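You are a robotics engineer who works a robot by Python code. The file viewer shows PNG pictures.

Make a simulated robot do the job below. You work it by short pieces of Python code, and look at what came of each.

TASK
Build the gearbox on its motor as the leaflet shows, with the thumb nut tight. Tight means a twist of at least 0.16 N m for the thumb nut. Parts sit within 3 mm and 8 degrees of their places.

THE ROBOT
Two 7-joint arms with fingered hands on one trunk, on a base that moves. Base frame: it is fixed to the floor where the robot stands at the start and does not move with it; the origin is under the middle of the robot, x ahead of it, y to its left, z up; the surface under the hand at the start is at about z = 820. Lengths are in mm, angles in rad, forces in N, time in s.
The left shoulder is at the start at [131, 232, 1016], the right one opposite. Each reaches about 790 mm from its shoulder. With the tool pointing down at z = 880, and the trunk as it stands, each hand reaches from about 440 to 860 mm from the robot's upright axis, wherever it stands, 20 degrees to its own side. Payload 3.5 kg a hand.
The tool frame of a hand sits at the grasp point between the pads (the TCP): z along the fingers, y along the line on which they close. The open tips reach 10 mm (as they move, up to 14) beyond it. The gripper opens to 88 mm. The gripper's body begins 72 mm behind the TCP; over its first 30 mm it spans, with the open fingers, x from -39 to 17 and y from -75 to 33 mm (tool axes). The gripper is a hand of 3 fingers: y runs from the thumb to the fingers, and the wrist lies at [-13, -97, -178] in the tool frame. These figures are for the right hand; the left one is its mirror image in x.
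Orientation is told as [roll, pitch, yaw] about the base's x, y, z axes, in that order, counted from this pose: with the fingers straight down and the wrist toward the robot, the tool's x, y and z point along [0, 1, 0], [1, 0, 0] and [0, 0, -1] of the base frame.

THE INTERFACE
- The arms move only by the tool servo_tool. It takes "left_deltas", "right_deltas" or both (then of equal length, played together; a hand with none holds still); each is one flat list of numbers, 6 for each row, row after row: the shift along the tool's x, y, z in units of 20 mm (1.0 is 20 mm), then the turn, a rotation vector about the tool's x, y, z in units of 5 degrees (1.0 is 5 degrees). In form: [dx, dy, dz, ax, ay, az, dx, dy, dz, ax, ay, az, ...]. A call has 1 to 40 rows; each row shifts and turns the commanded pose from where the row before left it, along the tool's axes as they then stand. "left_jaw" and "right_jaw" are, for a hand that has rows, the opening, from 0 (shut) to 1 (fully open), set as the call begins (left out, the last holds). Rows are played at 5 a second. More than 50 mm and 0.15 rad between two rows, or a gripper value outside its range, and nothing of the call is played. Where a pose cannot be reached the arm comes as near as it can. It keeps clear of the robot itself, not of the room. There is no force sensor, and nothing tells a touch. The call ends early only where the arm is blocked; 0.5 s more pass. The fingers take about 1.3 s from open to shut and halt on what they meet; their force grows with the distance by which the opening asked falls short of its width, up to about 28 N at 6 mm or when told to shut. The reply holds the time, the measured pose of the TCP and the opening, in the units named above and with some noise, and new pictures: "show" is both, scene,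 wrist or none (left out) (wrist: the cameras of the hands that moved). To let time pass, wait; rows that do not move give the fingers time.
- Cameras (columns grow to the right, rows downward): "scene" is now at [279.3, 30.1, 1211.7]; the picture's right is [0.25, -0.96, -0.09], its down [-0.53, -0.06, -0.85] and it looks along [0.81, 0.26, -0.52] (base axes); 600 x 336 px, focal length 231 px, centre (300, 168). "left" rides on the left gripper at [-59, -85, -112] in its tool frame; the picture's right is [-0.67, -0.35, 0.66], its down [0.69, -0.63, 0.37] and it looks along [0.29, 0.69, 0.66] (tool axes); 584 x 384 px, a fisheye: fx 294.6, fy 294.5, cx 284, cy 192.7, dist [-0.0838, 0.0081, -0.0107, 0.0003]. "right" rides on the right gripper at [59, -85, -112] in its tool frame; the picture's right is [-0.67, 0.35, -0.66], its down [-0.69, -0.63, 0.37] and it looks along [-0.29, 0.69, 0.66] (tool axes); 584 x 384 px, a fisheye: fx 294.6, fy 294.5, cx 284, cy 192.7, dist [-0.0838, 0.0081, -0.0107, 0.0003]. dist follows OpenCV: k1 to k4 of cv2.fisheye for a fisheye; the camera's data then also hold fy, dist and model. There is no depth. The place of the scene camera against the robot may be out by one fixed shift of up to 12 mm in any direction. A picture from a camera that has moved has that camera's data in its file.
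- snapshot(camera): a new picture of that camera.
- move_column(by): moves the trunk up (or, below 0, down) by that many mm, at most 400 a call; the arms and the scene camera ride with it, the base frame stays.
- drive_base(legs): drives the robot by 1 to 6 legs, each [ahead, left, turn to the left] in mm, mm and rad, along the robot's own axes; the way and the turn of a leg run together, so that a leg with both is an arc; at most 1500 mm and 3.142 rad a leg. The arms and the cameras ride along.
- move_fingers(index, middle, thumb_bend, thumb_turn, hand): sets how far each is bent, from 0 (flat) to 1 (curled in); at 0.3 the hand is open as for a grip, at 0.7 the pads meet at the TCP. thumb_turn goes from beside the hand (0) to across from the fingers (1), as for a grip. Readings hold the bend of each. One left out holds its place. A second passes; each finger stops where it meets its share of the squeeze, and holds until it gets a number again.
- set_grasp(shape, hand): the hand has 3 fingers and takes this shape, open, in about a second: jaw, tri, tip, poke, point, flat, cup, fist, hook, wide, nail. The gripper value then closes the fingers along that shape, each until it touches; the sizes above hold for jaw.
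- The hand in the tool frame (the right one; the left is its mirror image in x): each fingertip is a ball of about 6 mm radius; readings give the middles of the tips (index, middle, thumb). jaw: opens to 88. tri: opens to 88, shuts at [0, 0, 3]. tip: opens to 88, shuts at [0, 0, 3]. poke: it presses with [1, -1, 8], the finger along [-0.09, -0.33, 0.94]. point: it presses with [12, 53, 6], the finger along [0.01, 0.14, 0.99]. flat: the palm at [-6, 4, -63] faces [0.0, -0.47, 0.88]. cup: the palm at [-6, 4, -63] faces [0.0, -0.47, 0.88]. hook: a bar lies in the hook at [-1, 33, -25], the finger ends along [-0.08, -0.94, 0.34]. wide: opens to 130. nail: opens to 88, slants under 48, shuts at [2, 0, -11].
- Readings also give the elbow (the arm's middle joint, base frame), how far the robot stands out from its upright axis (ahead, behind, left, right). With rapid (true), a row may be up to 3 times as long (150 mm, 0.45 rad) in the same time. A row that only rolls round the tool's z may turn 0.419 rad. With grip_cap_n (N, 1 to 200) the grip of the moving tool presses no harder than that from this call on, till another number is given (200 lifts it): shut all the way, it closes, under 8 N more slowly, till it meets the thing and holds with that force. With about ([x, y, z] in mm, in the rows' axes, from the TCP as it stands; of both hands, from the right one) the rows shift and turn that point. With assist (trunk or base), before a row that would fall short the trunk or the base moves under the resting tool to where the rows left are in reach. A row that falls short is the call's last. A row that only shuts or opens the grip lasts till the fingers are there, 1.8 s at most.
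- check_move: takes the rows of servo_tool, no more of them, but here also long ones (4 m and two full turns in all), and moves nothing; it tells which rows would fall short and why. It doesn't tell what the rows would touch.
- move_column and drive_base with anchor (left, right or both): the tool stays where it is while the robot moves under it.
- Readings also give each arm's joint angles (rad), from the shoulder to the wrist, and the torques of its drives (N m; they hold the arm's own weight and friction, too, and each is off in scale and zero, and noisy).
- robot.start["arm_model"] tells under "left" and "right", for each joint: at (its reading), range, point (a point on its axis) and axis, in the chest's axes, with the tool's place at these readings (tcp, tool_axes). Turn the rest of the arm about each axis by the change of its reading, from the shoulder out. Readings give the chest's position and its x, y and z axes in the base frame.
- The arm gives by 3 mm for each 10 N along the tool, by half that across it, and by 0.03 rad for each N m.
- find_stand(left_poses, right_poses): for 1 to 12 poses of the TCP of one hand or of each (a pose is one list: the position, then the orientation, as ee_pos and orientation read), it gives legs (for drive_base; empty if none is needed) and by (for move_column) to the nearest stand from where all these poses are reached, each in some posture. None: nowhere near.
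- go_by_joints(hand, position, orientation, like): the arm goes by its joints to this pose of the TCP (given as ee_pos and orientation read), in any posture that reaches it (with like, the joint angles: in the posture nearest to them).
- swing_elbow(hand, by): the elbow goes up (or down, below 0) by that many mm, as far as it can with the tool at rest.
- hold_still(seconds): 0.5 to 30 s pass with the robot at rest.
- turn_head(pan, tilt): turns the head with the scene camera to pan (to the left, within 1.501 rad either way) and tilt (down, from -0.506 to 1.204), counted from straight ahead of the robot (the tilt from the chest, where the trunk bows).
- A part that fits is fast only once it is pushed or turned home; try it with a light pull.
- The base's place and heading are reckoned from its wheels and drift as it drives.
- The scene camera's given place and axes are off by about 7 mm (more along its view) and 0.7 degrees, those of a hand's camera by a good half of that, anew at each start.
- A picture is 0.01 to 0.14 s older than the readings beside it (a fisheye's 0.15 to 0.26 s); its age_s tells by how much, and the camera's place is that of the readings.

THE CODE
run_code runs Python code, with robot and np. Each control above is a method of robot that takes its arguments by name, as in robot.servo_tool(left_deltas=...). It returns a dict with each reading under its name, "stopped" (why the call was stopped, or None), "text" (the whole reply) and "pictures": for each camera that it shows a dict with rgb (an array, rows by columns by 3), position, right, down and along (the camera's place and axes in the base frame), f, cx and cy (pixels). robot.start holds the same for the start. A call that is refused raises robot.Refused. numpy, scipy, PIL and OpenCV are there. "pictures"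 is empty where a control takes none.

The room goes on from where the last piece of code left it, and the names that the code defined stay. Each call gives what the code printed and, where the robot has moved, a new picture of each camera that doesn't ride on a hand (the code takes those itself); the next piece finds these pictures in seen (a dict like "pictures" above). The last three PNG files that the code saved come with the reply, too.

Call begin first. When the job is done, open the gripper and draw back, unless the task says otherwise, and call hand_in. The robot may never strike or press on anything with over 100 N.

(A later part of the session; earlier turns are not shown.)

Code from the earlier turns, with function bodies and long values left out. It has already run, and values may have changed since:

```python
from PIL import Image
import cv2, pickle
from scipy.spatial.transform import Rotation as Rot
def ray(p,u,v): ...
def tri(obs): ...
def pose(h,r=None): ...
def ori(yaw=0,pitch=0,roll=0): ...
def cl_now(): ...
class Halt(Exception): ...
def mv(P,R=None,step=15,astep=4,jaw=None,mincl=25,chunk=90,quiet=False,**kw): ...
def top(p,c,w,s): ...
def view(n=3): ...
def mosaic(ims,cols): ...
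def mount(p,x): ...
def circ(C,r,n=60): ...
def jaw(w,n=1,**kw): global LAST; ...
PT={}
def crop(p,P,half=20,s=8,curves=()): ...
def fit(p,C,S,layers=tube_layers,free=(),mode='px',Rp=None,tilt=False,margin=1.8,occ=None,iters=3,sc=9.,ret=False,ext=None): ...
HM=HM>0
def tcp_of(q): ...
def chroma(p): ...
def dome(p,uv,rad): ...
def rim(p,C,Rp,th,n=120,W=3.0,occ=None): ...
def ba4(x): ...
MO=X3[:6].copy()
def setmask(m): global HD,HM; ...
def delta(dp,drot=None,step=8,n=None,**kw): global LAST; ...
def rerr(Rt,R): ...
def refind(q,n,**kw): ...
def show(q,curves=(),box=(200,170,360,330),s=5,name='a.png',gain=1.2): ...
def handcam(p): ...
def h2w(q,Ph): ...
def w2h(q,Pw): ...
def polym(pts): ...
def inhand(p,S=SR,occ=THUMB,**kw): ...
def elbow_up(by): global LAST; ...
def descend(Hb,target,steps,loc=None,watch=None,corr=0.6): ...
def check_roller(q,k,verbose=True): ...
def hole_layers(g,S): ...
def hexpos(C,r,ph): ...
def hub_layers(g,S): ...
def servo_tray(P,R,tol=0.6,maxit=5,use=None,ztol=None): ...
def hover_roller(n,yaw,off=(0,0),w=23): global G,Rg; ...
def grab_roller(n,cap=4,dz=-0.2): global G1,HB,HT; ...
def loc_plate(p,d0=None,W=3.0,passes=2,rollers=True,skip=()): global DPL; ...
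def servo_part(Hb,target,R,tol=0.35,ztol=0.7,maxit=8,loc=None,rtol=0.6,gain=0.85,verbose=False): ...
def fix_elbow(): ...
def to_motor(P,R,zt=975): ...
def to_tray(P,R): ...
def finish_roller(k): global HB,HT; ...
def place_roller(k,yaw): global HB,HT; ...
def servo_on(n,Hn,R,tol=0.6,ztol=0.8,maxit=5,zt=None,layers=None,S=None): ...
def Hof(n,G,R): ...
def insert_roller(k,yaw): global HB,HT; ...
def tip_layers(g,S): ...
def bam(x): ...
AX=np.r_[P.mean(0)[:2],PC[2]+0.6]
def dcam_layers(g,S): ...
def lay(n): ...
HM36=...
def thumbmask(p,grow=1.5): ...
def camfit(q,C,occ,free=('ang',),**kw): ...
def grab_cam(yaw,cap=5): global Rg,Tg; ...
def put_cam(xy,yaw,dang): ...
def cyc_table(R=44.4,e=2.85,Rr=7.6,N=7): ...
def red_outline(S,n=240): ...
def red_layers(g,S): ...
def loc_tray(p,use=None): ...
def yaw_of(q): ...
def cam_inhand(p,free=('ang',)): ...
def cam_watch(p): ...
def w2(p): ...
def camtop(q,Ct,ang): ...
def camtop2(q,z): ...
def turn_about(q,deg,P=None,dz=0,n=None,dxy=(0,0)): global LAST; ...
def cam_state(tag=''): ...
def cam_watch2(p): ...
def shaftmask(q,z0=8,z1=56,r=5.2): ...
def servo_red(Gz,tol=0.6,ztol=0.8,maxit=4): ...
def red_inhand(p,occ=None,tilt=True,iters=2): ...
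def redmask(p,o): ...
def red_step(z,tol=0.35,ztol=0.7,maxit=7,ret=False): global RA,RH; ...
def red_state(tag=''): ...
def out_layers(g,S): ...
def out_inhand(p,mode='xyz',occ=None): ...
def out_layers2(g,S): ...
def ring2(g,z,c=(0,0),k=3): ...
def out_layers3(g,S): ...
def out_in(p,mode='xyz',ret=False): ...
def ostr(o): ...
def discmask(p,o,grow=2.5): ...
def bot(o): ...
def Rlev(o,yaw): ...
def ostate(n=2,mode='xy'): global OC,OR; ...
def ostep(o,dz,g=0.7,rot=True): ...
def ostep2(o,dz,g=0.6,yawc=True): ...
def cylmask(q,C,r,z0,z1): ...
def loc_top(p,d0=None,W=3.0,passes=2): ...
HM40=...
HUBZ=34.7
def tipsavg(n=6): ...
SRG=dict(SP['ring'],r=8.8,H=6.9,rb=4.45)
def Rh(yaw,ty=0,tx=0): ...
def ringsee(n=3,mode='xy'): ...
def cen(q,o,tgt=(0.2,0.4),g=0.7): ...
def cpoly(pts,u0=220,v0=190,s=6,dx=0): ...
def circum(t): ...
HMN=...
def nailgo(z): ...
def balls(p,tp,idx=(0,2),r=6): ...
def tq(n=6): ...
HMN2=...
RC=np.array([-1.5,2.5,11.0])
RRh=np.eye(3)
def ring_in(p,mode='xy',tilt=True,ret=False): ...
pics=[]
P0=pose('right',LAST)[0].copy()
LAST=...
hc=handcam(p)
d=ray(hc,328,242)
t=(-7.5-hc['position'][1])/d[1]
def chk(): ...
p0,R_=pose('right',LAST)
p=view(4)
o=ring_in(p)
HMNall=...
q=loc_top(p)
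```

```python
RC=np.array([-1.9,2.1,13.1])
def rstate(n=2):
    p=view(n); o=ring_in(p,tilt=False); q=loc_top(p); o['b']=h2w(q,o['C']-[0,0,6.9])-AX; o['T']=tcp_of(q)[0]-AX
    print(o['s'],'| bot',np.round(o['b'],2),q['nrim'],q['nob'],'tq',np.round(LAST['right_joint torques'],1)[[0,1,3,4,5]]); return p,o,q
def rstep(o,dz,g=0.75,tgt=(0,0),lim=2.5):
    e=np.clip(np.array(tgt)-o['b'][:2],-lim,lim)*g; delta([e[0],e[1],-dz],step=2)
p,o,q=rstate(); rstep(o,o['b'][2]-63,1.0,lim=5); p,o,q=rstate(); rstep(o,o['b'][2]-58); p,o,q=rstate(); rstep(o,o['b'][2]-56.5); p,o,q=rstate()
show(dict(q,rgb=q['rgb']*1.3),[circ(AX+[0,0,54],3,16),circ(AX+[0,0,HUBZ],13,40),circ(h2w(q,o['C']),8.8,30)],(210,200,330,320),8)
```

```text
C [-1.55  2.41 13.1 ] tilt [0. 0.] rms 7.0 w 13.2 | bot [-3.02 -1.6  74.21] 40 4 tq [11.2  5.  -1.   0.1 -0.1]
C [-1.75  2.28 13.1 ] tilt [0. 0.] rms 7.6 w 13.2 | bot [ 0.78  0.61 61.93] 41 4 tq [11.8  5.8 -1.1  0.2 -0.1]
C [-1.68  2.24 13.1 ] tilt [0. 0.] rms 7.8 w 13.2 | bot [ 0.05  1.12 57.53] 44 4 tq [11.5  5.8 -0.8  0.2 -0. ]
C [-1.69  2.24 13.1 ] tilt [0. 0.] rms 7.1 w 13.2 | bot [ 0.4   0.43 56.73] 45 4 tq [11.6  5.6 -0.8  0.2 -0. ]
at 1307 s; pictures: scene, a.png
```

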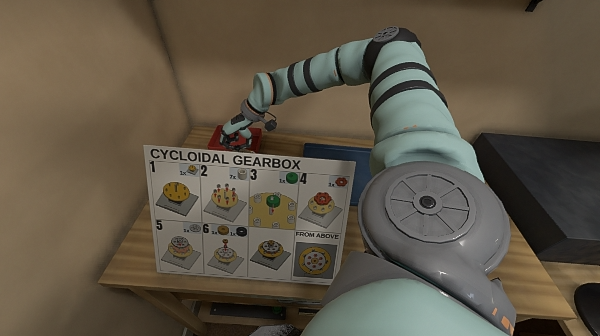

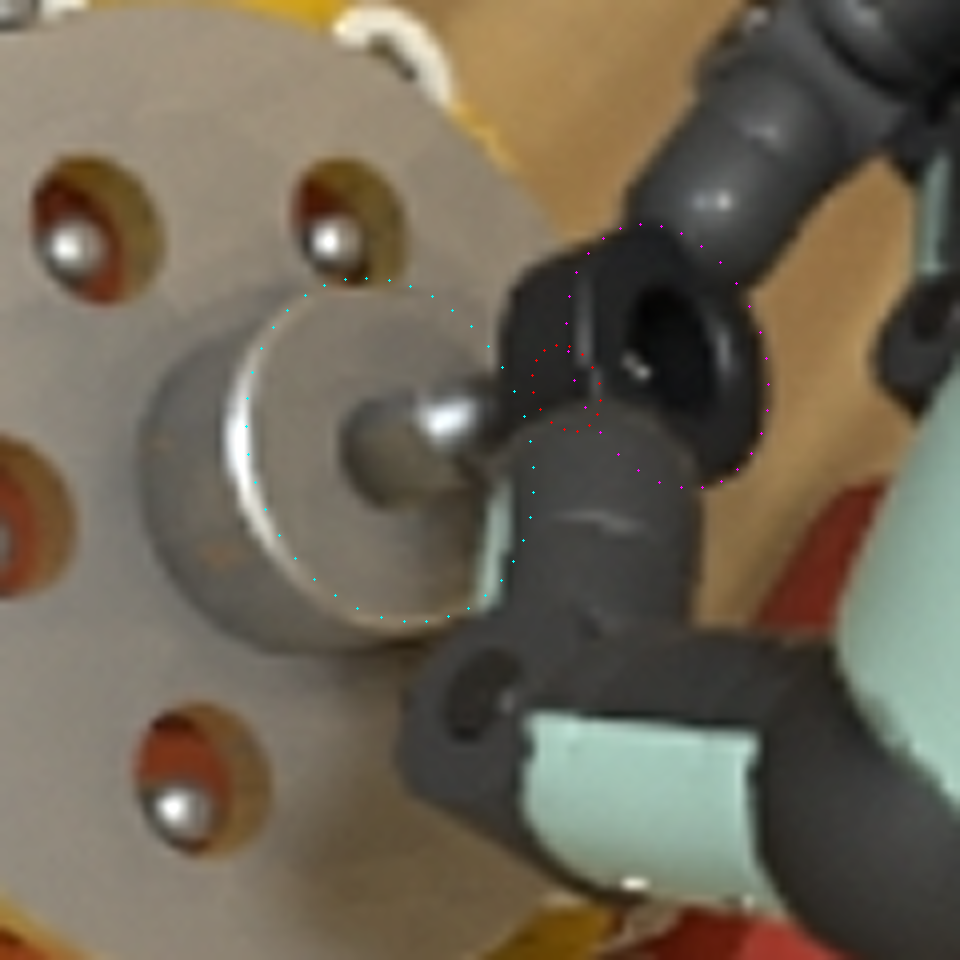

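```python
C0=o['C'].copy(); pics=[]
for dz in (1.5,1.5,1.5,2,2,2):
    rstep(o,dz,0.6,lim=1); p,o,q=rstate(); pics.append(show(dict(q,rgb=q['rgb']*1.6),[circ(AX+[0,0,54],3,16)],(245,210,320,280),7,None))
    if np.linalg.norm(o['C']-C0)>1.2: print('shifted'); break
mosaic(pics,3).save('a.png')
```

```text
C [-1.72  2.28 13.1 ] tilt [0. 0.] rms 6.9 w 13.2 | bot [-0.11 -0.15 55.05] 47 4 tq [11.4  5.9 -1.2  0.2 -0. ]
C [-1.76  2.29 13.1 ] tilt [0. 0.] rms 6.7 w 13.2 | bot [ 0.28 -0.17 53.64] 43 4 tq [11.7  6.  -0.9  0.2 -0. ]
C [-1.72  2.32 13.1 ] tilt [0. 0.] rms 7.3 w 13.2 | bot [ 0.17  0.19 52.81] 45 4 tq [11.3  5.8 -1.2  0.2 -0. ]
C [-1.59  2.27 13.1 ] tilt [0. 0.] rms 7.8 w 13.2 | bot [-0.24 -0.39 50.31] 45 4 tq [11.8  6.  -1.2  0.1 -0. ]
C [-1.59  2.27 13.1 ] tilt [0. 0.] rms 9.8 w 13.2 | bot [-0.08 -0.04 48.4 ] 46 4 tq [11.7  6.3 -0.8  0.1 -0.1]
C [-1.14  2.25 13.1 ] tilt [0. 0.] rms 9.8 w 12.7 | bot [-0.04  0.63 46.99] 47 4 tq [11.8  6.  -1.   0.2 -0.1]
at 1320 s; pictures: scene, a.png
```

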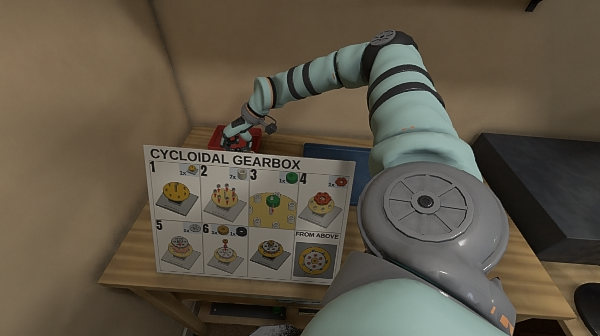

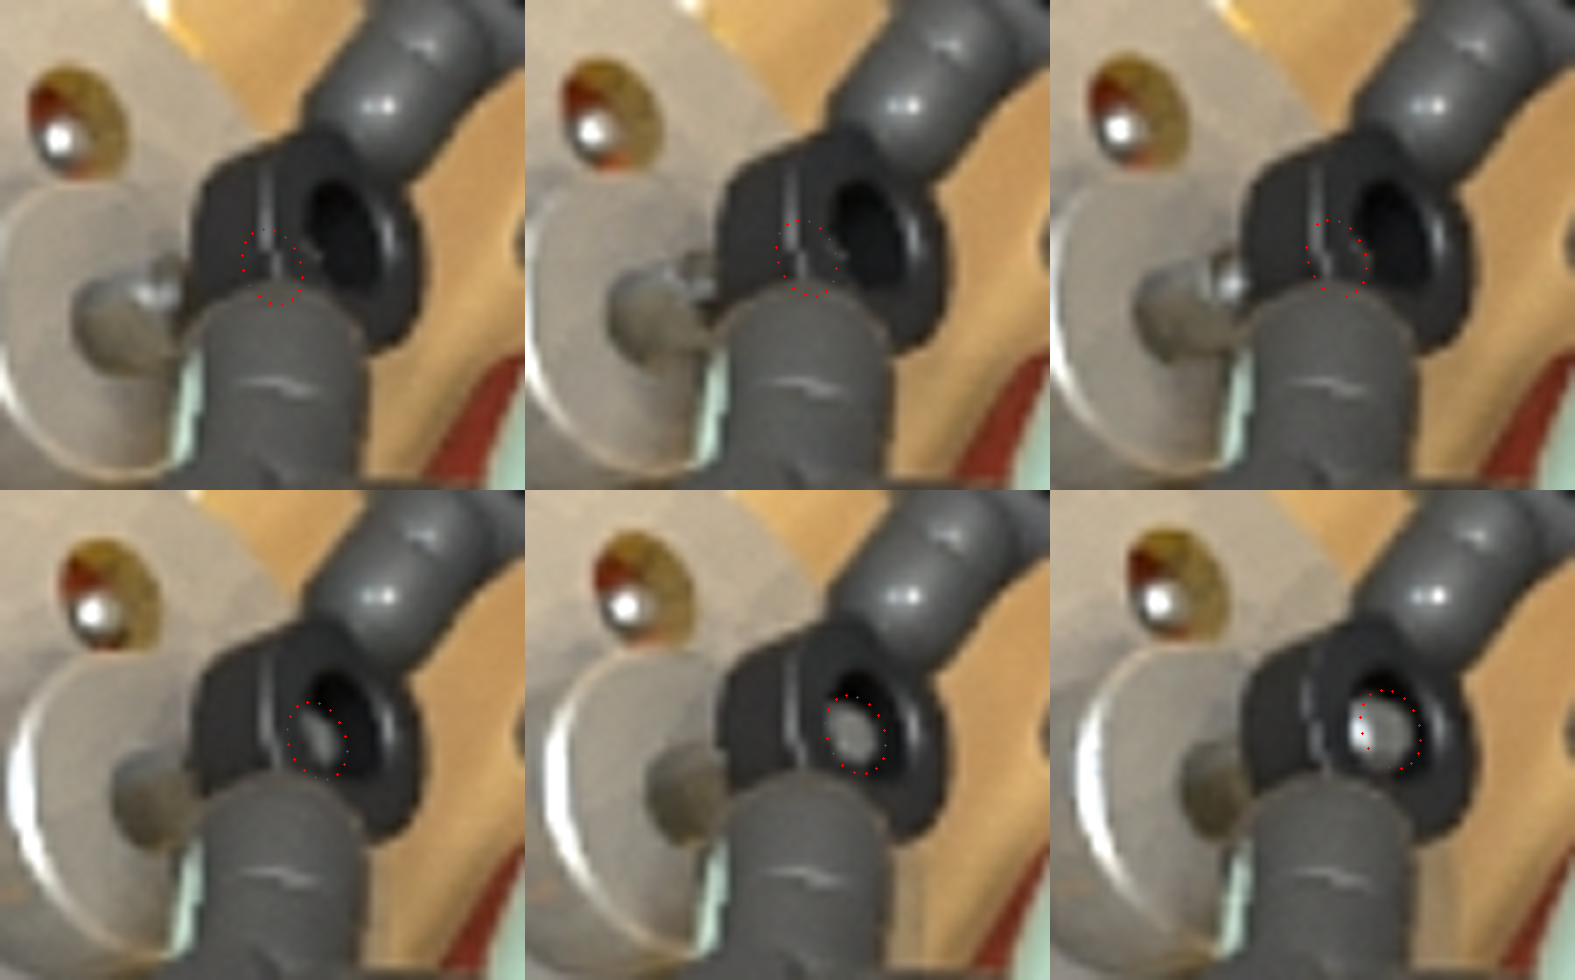

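```python
HMN2_0=HMN2.copy(); HMN2=HMN2_0|cylmask(handcam(p),RC,3.6,-1,14); setmask(HMNall|HMN2)
p,o,q=rstate(); C0=o['C'].copy(); t0=tq(3); pics=[]
for dz in (1.5,1.5,1.2,1.2,1.5,1.5):
    rstep(o,dz,0.6,(-0.3,-0.4),lim=1); p,o,q=rstate(); pics.append(show(dict(q,rgb=q['rgb']*1.6),[circ(AX+[0,0,54],3,16)],(245,210,320,280),7,None))
    if np.linalg.norm(o['C']-C0)>1.3 or LAST['right_joint torques'][1]<4.9: print('shifted'); break
mosaic(pics,3).save('a.png')
```

```text
C [-1.63  2.29 13.1 ] tilt [0. 0.] rms 4.3 w 12.7 | bot [ 0.11  0.19 46.97] 47 4 tq [11.7  6.  -1.1  0.2 -0.2]
C [-1.49  2.1  13.1 ] tilt [0. 0.] rms 5.1 w 12.7 | bot [-0.29 -0.54 45.12] 45 4 tq [11.7  5.9 -0.8  0.2 -0.1]
C [-1.48  2.1  13.1 ] tilt [0. 0.] rms 5.1 w 12.7 | bot [ 0.16 -0.69 43.48] 46 4 tq [11.4  6.1 -0.8  0.1 -0. ]
C [-2.69  2.75 13.1 ] tilt [0. 0.] rms 6.1 w 12.6 | bot [-0.83 -2.01 41.55] 50 3 tq [11.5  6.4 -0.8  0.2  0. ]
C [-2.28  2.9  13.1 ] tilt [0. 0.] rms 5.4 w 13.0 | bot [-0.18 -1.17 40.76] 48 3 tq [11.8  6.6 -1.   0.1 -0.2]
C [-1.9   2.86 13.1 ] tilt [0. 0.] rms 7.0 w 13.0 | bot [-0.14 -0.65 39.72] 47 3 tq [11.4  6.2 -0.8  0.1 -0.2]
C [-1.62  2.42 13.1 ] tilt [0. 0.] rms 5.3 w 13.0 | bot [-0.45 -0.02 37.79] 46 3 tq [12.   5.5 -1.   0.2 -0.3]
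at 1337 s; pictures: scene, a.png
```

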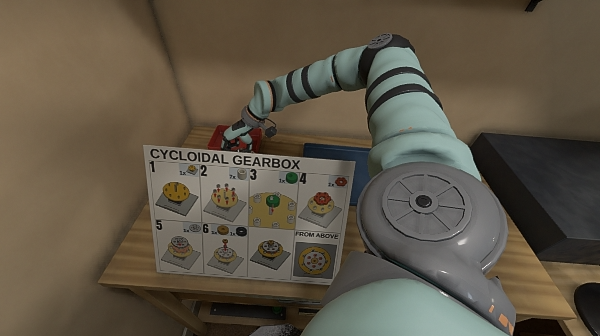

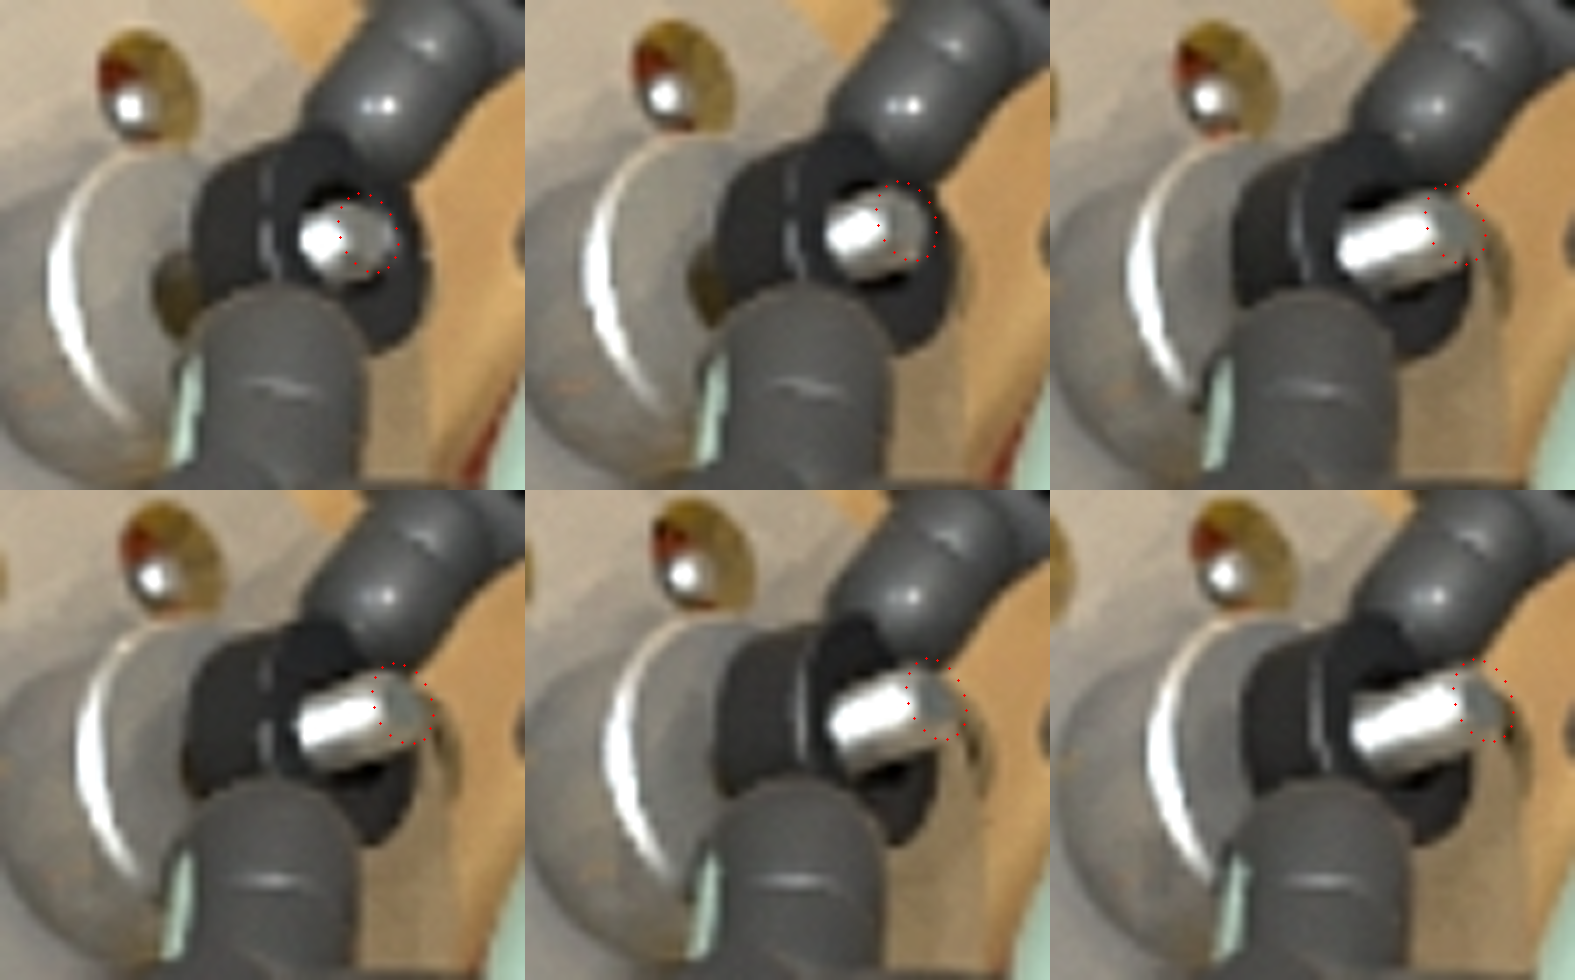

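```python
delta([0,0,-0.8],step=1); print(jaw(34,3)); p=view(2); a=show(dict(p,rgb=p['rgb']*1.5),[],(230,190,340,300),7,None)
delta([0,0,12],step=4); delta([0,0,22],step=8); p=view(4); setmask(HMN|polym([(330,150),(584,150),(584,384),(330,384)])|polym([(250,270),(330,270),(330,335),(250,335)])); q=loc_top(p); print(q['nrim'],q['nob'],np.round(q['d'],2))
o=fit(q,AX+[0,0,41.7],SRG,mode='px',occ=HM|shaftmask(q,44,56,3.8),iters=3,tilt=True); print(o['C']-AX,o['rms'],np.degrees(Rot.from_matrix(o['R']).as_rotvec()))
b=show(dict(q,rgb=q['rgb']*1.4),[circ(AX+[0,0,54],3,16),circ(AX+[0,0,HUBZ],8.8,30),circ(AX+[0,0,HUBZ+7],8.8,30)],(200,205,310,315),7,None); mosaic([a,b],2).save('a.png')
```

```text
33.8
30 4 [-0.63 -0.29 -0.67 -0.05 -0.01 -0.18]
[-0.058  0.111 41.769] 7.317513859054781 [ 1.809 -0.644  0.008]
at 1345 s; pictures: scene, a.png
```

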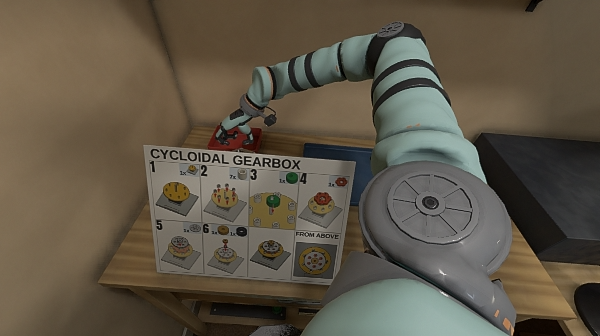

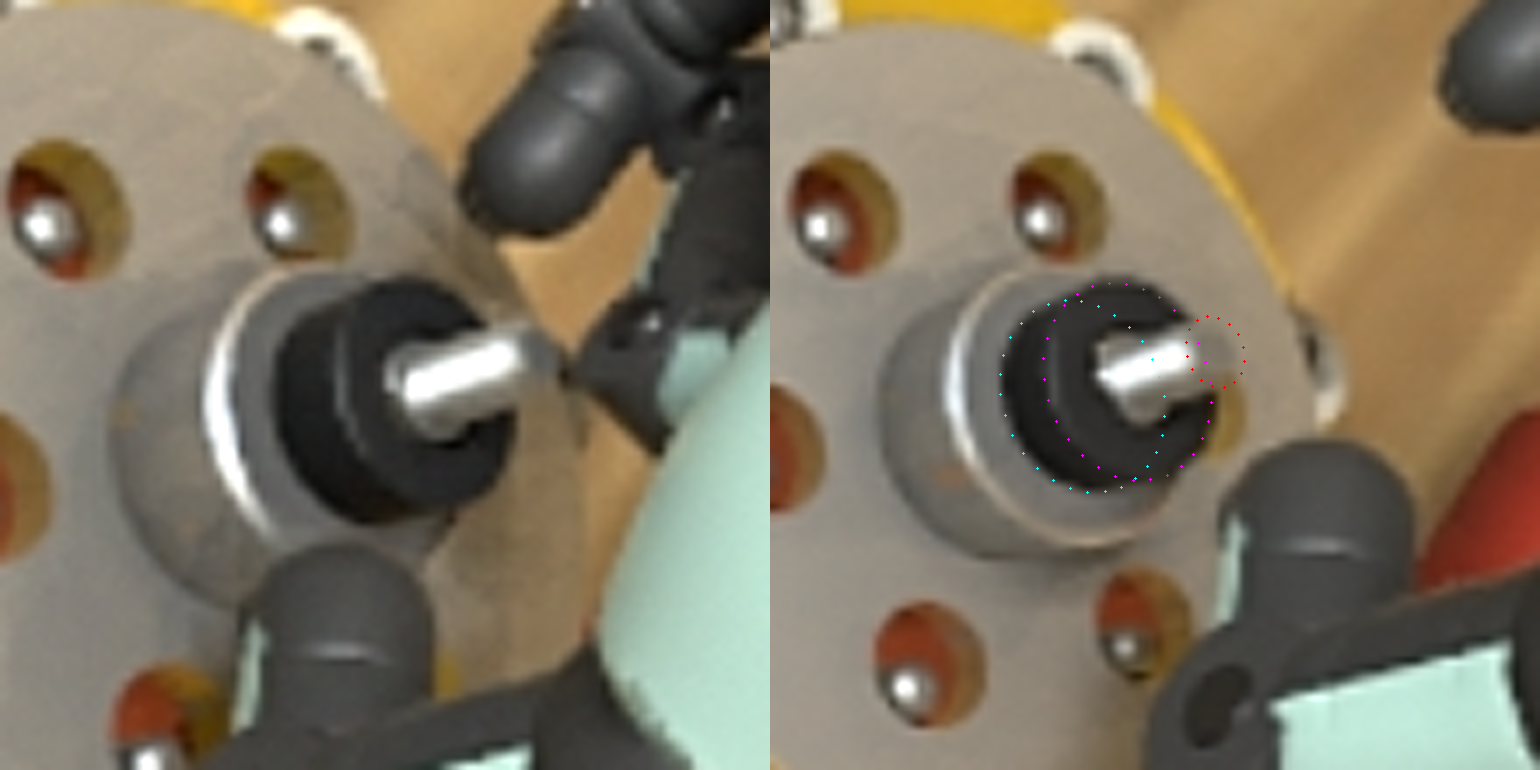

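```python
mv(AX+[10,-10,95],ori(110),quiet=True)
LAST=robot.set_grasp(shape='tri',hand='right'); print(jaw(40,2,grip_cap_n=10),tipsavg(2))
mv([690,280,975],ori(108),quiet=True); mv([715,190,915],ori(100),quiet=True); mv([760,60,895],ori(75),quiet=True); mv([835,-10,885],ori(60))
p=view(4); Image.fromarray(np.clip(p['rgb']*1.3,0,255).astype(np.uint8)).resize((1168,768),Image.BICUBIC).save('a.png')
```

```text
39.7 [[6.5, 26.1, 2.6], [-6.9, 26.2, 3.3], [0.5, -27.5, 3.1]]
at [835.6 -10.9 886.1] err [ 0.6 -0.9  1.1] [-0.27 -0.24 -0.24] q [ 0.78  1.84 -2.03  1.18  0.5   0.76  1.02] cl (149, 'upper') s 282.0
at 1363 s; pictures: scene, a.png
```

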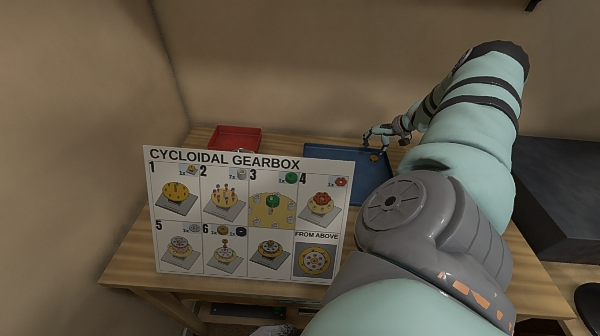

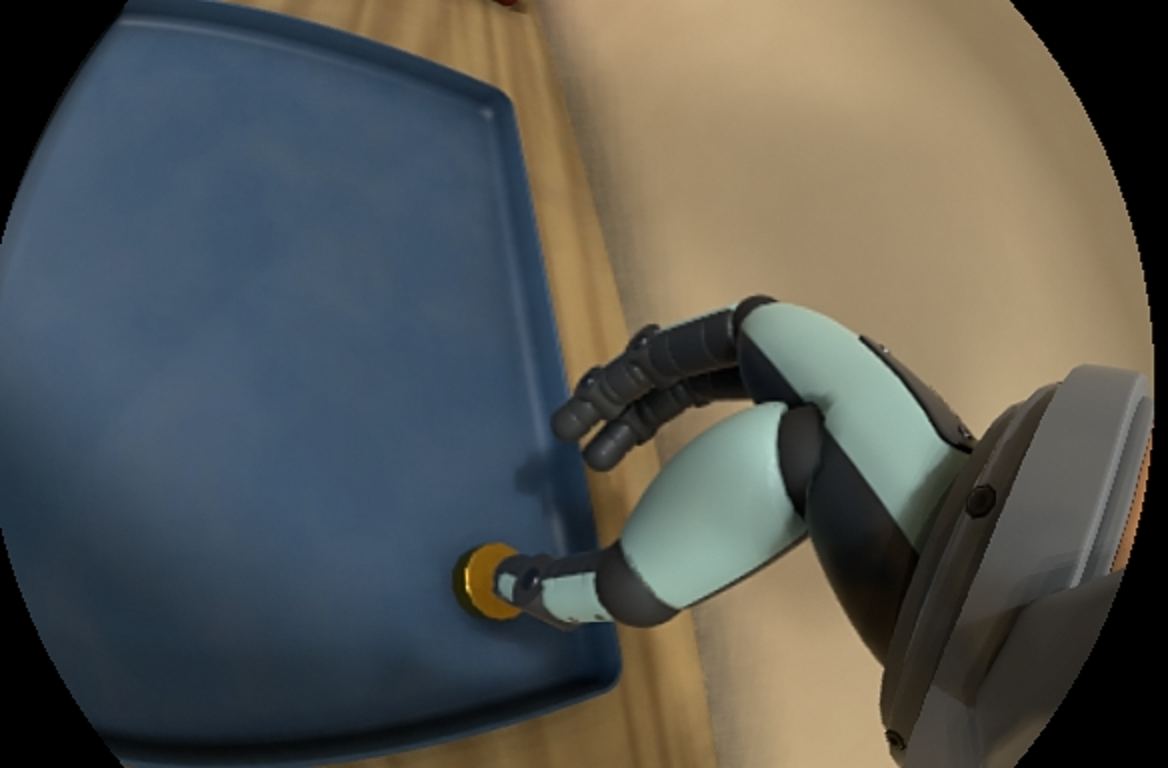

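```python
setmask(HM40); NS=[]
for yw,h in ((60,(5,14,-30)),(45,(5,14,-30)),(70,(45,25,-25)),(60,(90,10,-20))):
    P=PT['nut']-Rot.from_euler('z',yw,degrees=True).apply(h)
    try: mv(P,ori(yw),quiet=True)
    except Halt as e: print(yw,e); continue
    p=view(5); q=mount(p,MO); NS.append(q); print(np.round(p['tcp'],1),cl_now(),np.round(LAST['right_joint angles'],2))
mosaic([np.clip(crop(q,PT['nut']-[0,0,4],32,7)*1.6,0,255) for q in NS],2).save('a.png')
```

```text
[855.8 -39.6 867.8] (125, 'upper') [ 0.63  1.7  -2.05  0.91  0.57  0.98  0.96]
[854.3 -40.7 870.4] (142, 'upper') [ 0.68  1.8  -2.03  1.13  0.75  0.67  1.09]
[855.3 -79.5 863.9] (108, 'upper') [ 0.38  1.53 -2.04  0.53  0.53  1.38  0.79]
[ 813.  -111.3  859.4] (142, 'upper') [ 0.37  1.75 -2.    1.03  0.76  1.11  0.68]
at 1374 s; pictures: scene, a.png
```

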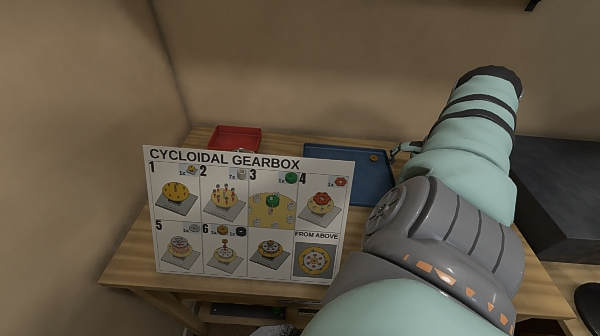

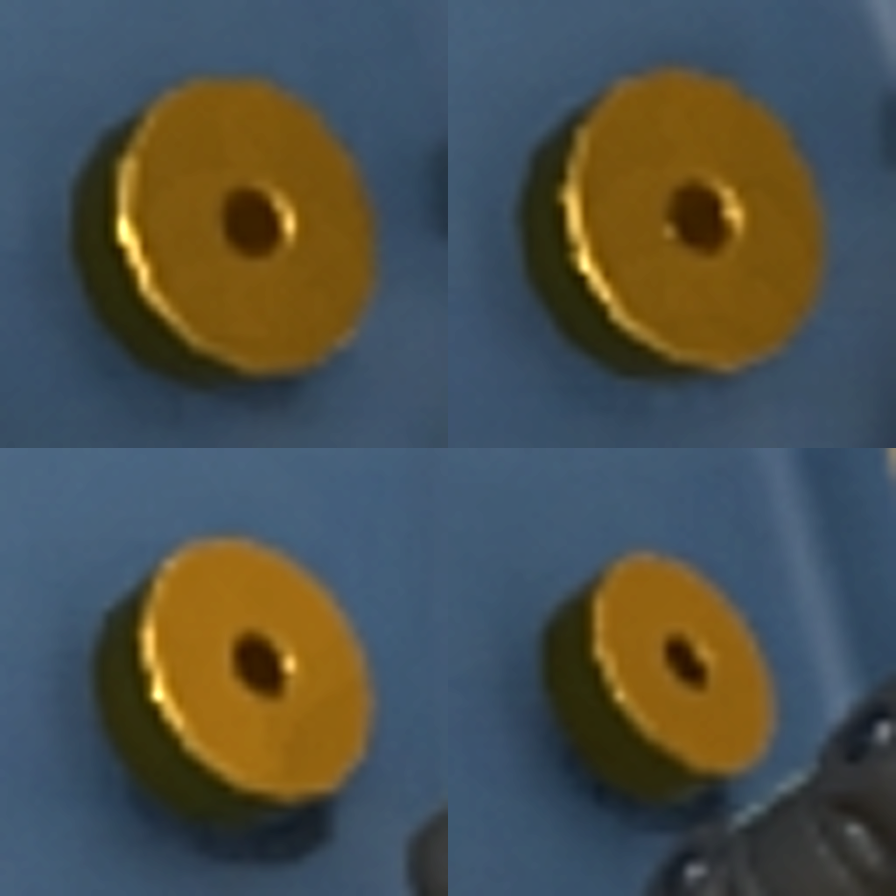

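```python
def nut_layers(g,S):
    r,H,rb,ch,cb=S['r'],S['H'],S['rb'],S['ch'],S['cb']
    fw=g.fcyl(-ch,-H,r); ft=g.fdisc(0,r-ch); fc=np.minimum(g.fdisc(-ch,r),ft); f2=g.fdisc(0,rb+cb); f3=np.maximum(g.fdisc(-cb,rb),f2)
    L=[(None,g.lin(-H/2,r*1.5,deg=2)),(g.S(fw),g.wall(-H/2,r)),(g.S(fc),ring2(g,0,k=4)),(g.S(ft),g.lin(0,r)),(g.S(f2),ring2(g,0,k=2)),(g.S(f3),g.lin(-cb,rb))]
    return L,np.minimum(fw,fc)
SN=dict(r=12.7,H=9.,rb=2.9,ch=0.7,cb=0.7,sig=0.65); C=PT['nut'].copy()
for it in range(2):
    os_=[fit(q,C,SN,nut_layers,mode='px',free=('r','H','rb','cb'),occ=HM,iters=3,ret=True) for q in NS]
    C,r=tri([(q,*o['uv']) for q,o in zip(NS,os_)]); print(C,r)
    for o in os_: print({k:round(float(v),2) for k,v in o['S'].items()},round(o['rms'],1))
mosaic([cv2.resize(np.clip(x*1.6,0,255),(400,400),interpolation=cv2.INTER_NEAREST) for o in os_ for x in (o['img'],o['syn'])],4).save('a.png')
Image.fromarray(np.clip(top(NS[0],C,36,22)*1.6,0,255).astype(np.uint8)).save('b.png')
```

```text
[849.255 -27.349 837.19 ] [array([ 0.1, -0.5]), array([-0.5, -0.4]), array([-1.3,  0.5]), array([1.3, 0.2])]
{'r': 13.65, 'H': 9.53, 'rb': 3.31, 'ch': 0.7, 'cb': 0.78, 'sig': 0.65} 4.7
{'r': 13.63, 'H': 9.78, 'rb': 3.24, 'ch': 0.7, 'cb': 0.89, 'sig': 0.65} 3.8
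{'r': 13.66, 'H': 9.84, 'rb': 3.27, 'ch': 0.7, 'cb': 0.88, 'sig': 0.65} 4.5
{'r': 13.48, 'H': 9.63, 'rb': 3.24, 'ch': 0.7, 'cb': 0.83, 'sig': 0.65} 2.6
[849.266 -27.336 837.162] [array([ 0.1, -0.5]), array([-0.5, -0.4]), array([-1.3,  0.5]), array([1.3, 0.2])]
{'r': 13.82, 'H': 9.58, 'rb': 3.35, 'ch': 0.7, 'cb': 0.79, 'sig': 0.65} 4.7
{'r': 13.79, 'H': 9.89, 'rb': 3.28, 'ch': 0.7, 'cb': 0.9, 'sig': 0.65} 3.8
{'r': 13.81, 'H': 9.95, 'rb': 3.3, 'ch': 0.7, 'cb': 0.89, 'sig': 0.65} 4.5
{'r': 13.58, 'H': 9.61, 'rb': 3.27, 'ch': 0.7, 'cb': 0.82, 'sig': 0.65} 2.6
at 1374 s; pictures: a.png, b.png
```

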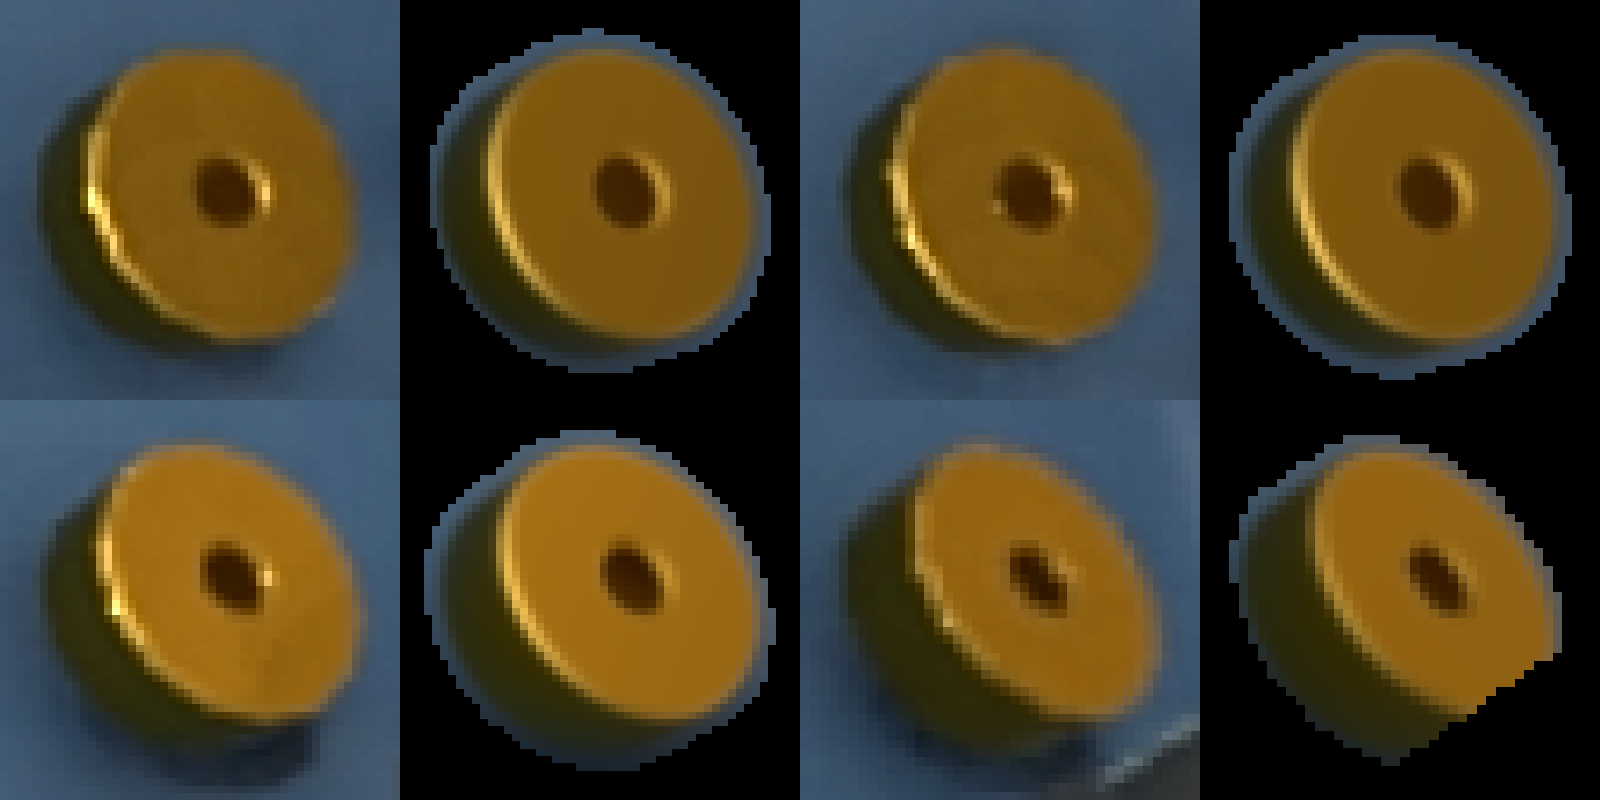

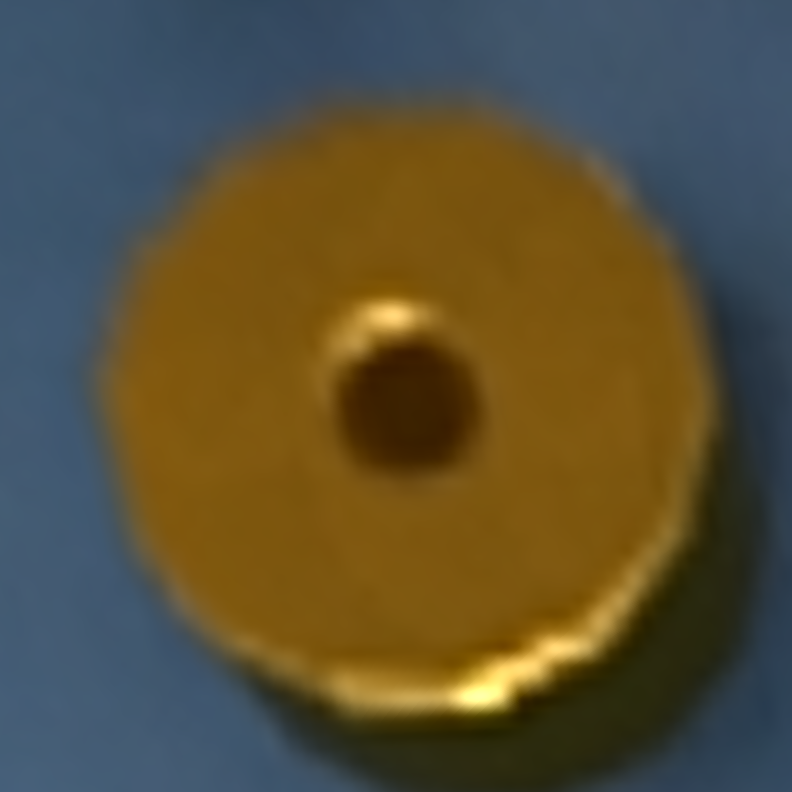

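```python
PT['nut']=C.copy(); SN=dict(r=13.8,H=9.8,rb=3.3,ch=0.7,cb=0.85,sig=0.65)
ims_=[]
for q in (NS[2],NS[3]):
    im=np.clip(top(q,np.r_[C[:2],825],140,5)*1.6,0,255).astype(np.uint8).copy()
    for r in (14,30,40): cv2.circle(im,(350,350),r*5,(255,0,0),1)
    ims_.append(im)
mosaic(ims_,2).save('a.png')
```

```text
at 1374 s; pictures: a.png
```

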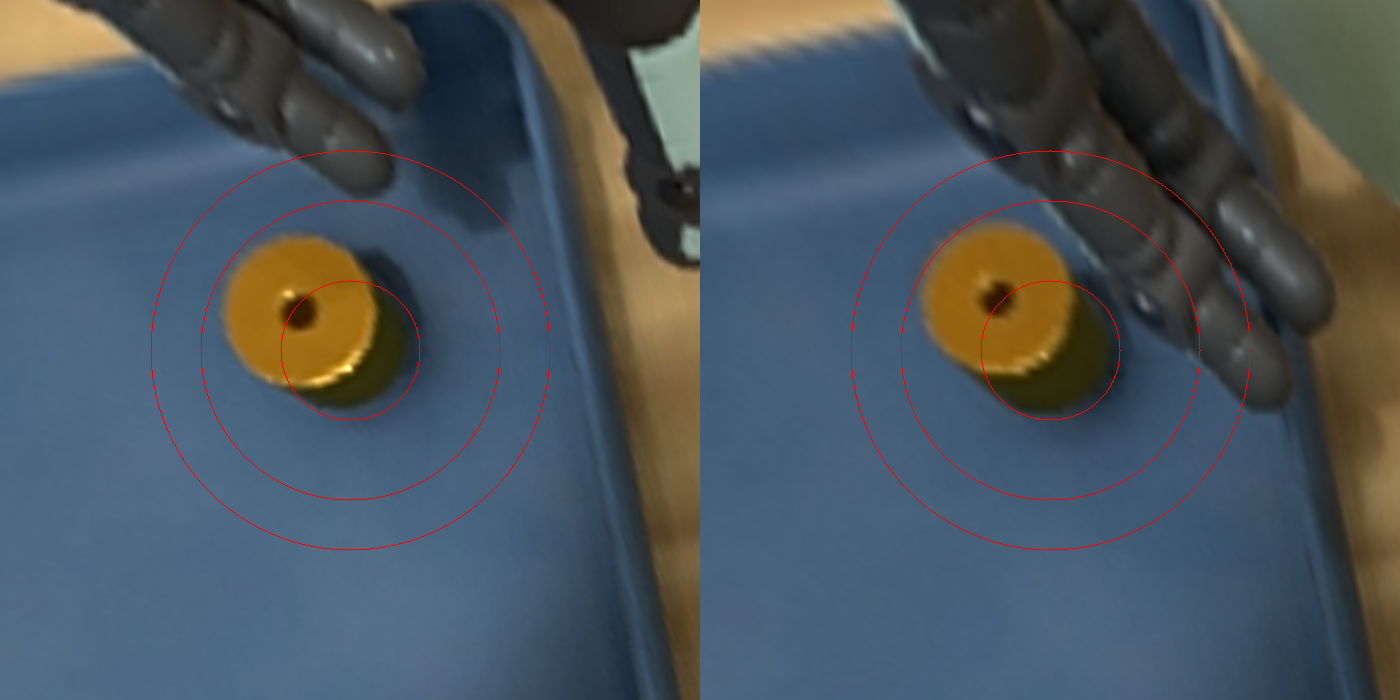

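```python
jaw(38,2); RNu=Rh(55,-1.5); setmask(HM40|HM36)
def nutsee(n=3):
    p=view(n); q=mount(p,MO); o=fit(q,PT['nut'],SN,nut_layers,mode='xy',occ=HM,iters=3); o3=fit(q,o['C'],SN,nut_layers,mode='xyz',occ=HM,iters=2)
    print('tcp',np.round(p['tcp'],1),'nut-hand xy',np.round(w2h(q,o['C']),2),'xyz',np.round(w2h(q,o3['C']),2),'rms %.1f'%o3['rms'],'tq',np.round(LAST['right_joint torques'],1)[[0,1,3,4,5]],'tipz',np.round(p['tips'][:,2],1)); return p,q,o,o3
mv(PT['nut']+[-8,-25,28],RNu,quiet=True); mv(PT['nut']+[0,0,22],RNu); p,q,o,o3=nutsee()
for dz in (8,6,4):
    e=cen(q,o,(0,0.5),0.8); delta([e[0],e[1],-dz],step=3); p,q,o,o3=nutsee()
show(dict(q,rgb=q['rgb']*1.5),[circ(o['C'],13.8,40)],(220,190,340,310),7)
```

```text
at [851.3 -27.7 860.7] err [ 2.  -0.4  1.5] [ 0.25  0.17 -0.05] q [ 0.64  1.72 -2.03  1.02  0.7   0.84  0.95] cl (131, 'upper') s 282.0
tcp [851.2 -27.8 860.9] nut-hand xy [ -1.23   2.88 -23.44] xyz [ -1.25   2.88 -23.43] rms 4.8 tq [ 2.7 14.7 -3.3  0.2  0.3] tipz [2.5 3.3 3. ]
tcp [849.8 -29.1 853.2] nut-hand xy [  0.25   0.87 -15.73] xyz [  0.44   0.73 -16.06] rms 5.2 tq [ 2.9 15.1 -3.4  0.2  0.3] tipz [2.5 3.3 3. ]
tcp [848.4 -28.  847.3] nut-hand xy [  0.51   0.52 -10.27] xyz [-0.47  1.11 -8.86] rms 5.0 tq [ 3.  14.8 -3.1  0.2  0.3] tipz [2.5 3.3 3. ]
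tcp [849.5 -28.  843.1] nut-hand xy [ 0.78  0.82 -6.35] xyz [ 0.23  1.15 -5.59] rms 4.6 tq [ 2.8 15.1 -3.1  0.2  0.2] tipz [2.5 3.3 3. ]
at 1381 s; pictures: scene, a.png
```

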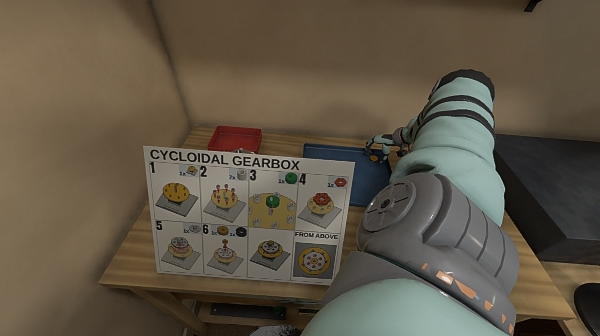

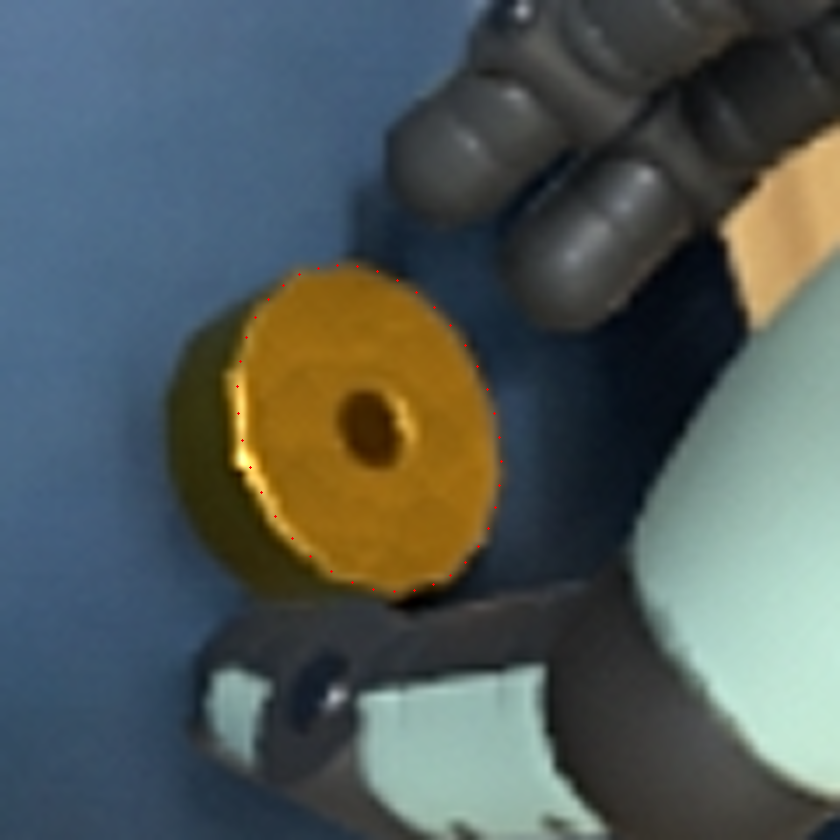

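```python
t0=tq(3)
for dz in (3,2,1.5,1.0,1.0):
    e=cen(q,o,(0,0.5),0.6); delta([e[0],e[1],-dz],step=2); p,q,o,o3=nutsee()
    if w2h(q,o3['C'])[2]>1.6 or LAST['right_joint torques'][1]-t0[1]<-1.0: break
print(tq(3)-t0)
show(dict(q,rgb=q['rgb']*1.5),[circ(o['C'],13.8,40)],(220,190,340,310),7)
```

```text
tcp [849.2 -27.1 840.2] nut-hand xy [-0.65  0.75 -2.43] xyz [-0.8   0.84 -2.23] rms 5.1 tq [ 2.9 15.  -3.6  0.2  0.3] tipz [2.5 3.3 3. ]
tcp [849.  -26.8 837.7] nut-hand xy [-0.13  0.94 -0.82] xyz [-0.18  0.97 -0.78] rms 4.1 tq [ 3.1 15.  -3.4  0.2  0.2] tipz [2.5 3.3 3. ]
tcp [847.3 -26.4 837.5] nut-hand xy [ 0.85 -0.55  0.46] xyz [ 0.13 -0.06  1.43] rms 5.1 tq [ 3.2 15.4 -3.4  0.2  0.3] tipz [2.5 3.3 3. ]
tcp [849.3 -27.2 835.5] nut-hand xy [-0.46  0.4   2.1 ] xyz [-0.92  0.72  2.74] rms 3.7 tq [ 3.  15.4 -3.2  0.2  0.3] tipz [2.5 3.3 3. ]
[ 0.11  0.19 -0.05 -0.01 -0.01 -0.02 -0.01]
at 1389 s; pictures: scene, a.png
```

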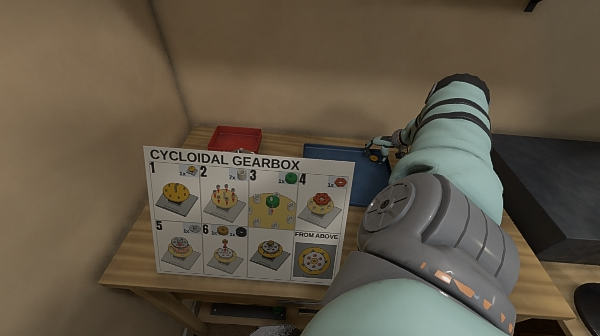

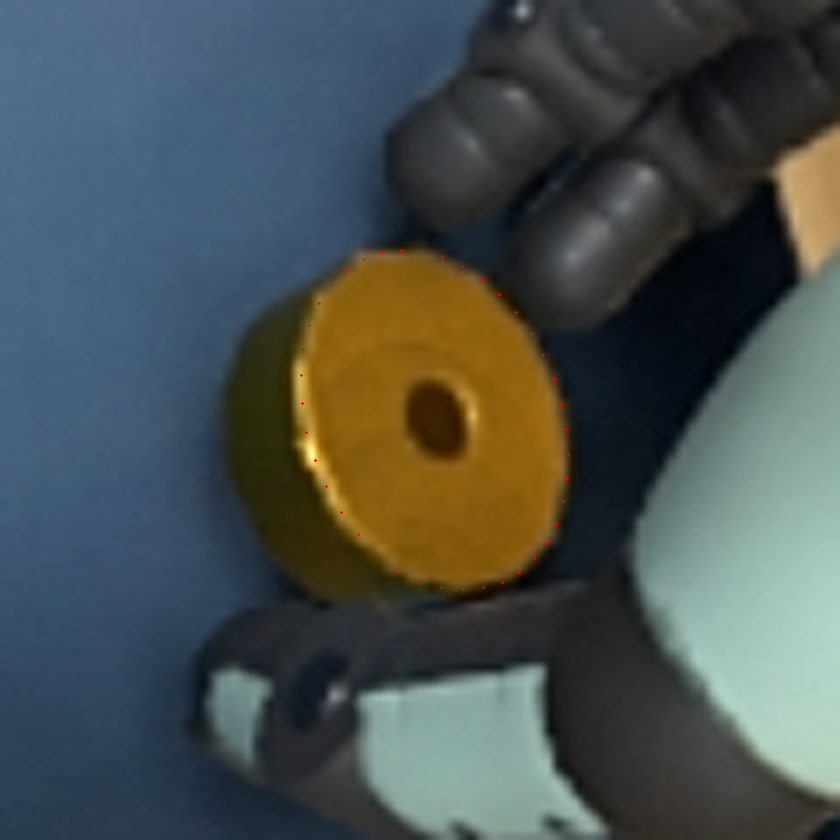

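```python
print(jaw(0,6,grip_cap_n=6)); print(jaw(0,3,grip_cap_n=10),tipsavg(3)); p=view(2); a=show(dict(p,rgb=p['rgb']*1.5),[],(220,190,340,310),6,None)
delta([0,0,8],step=3); p=view(4); print(p['w'],tipsavg(3),circum(tipsavg(5))); b=show(dict(p,rgb=p['rgb']*1.5),[],(220,190,340,310),6,None)
mosaic([a,b],2).save('a.png')
```

```text
19.5
21.2 [[7.7, 16.5, 2.9], [-7.7, 14.7, 3.7], [0.5, -18.5, 2.8]]
18.5 [[7.7, 16.5, 2.9], [-8.3, 15.3, 4.5], [-0.8, -17.8, 3.5]] (array([-0.017,  0.894]), np.float64(17.86395141274716))
at 1399 s; pictures: scene, a.png
```

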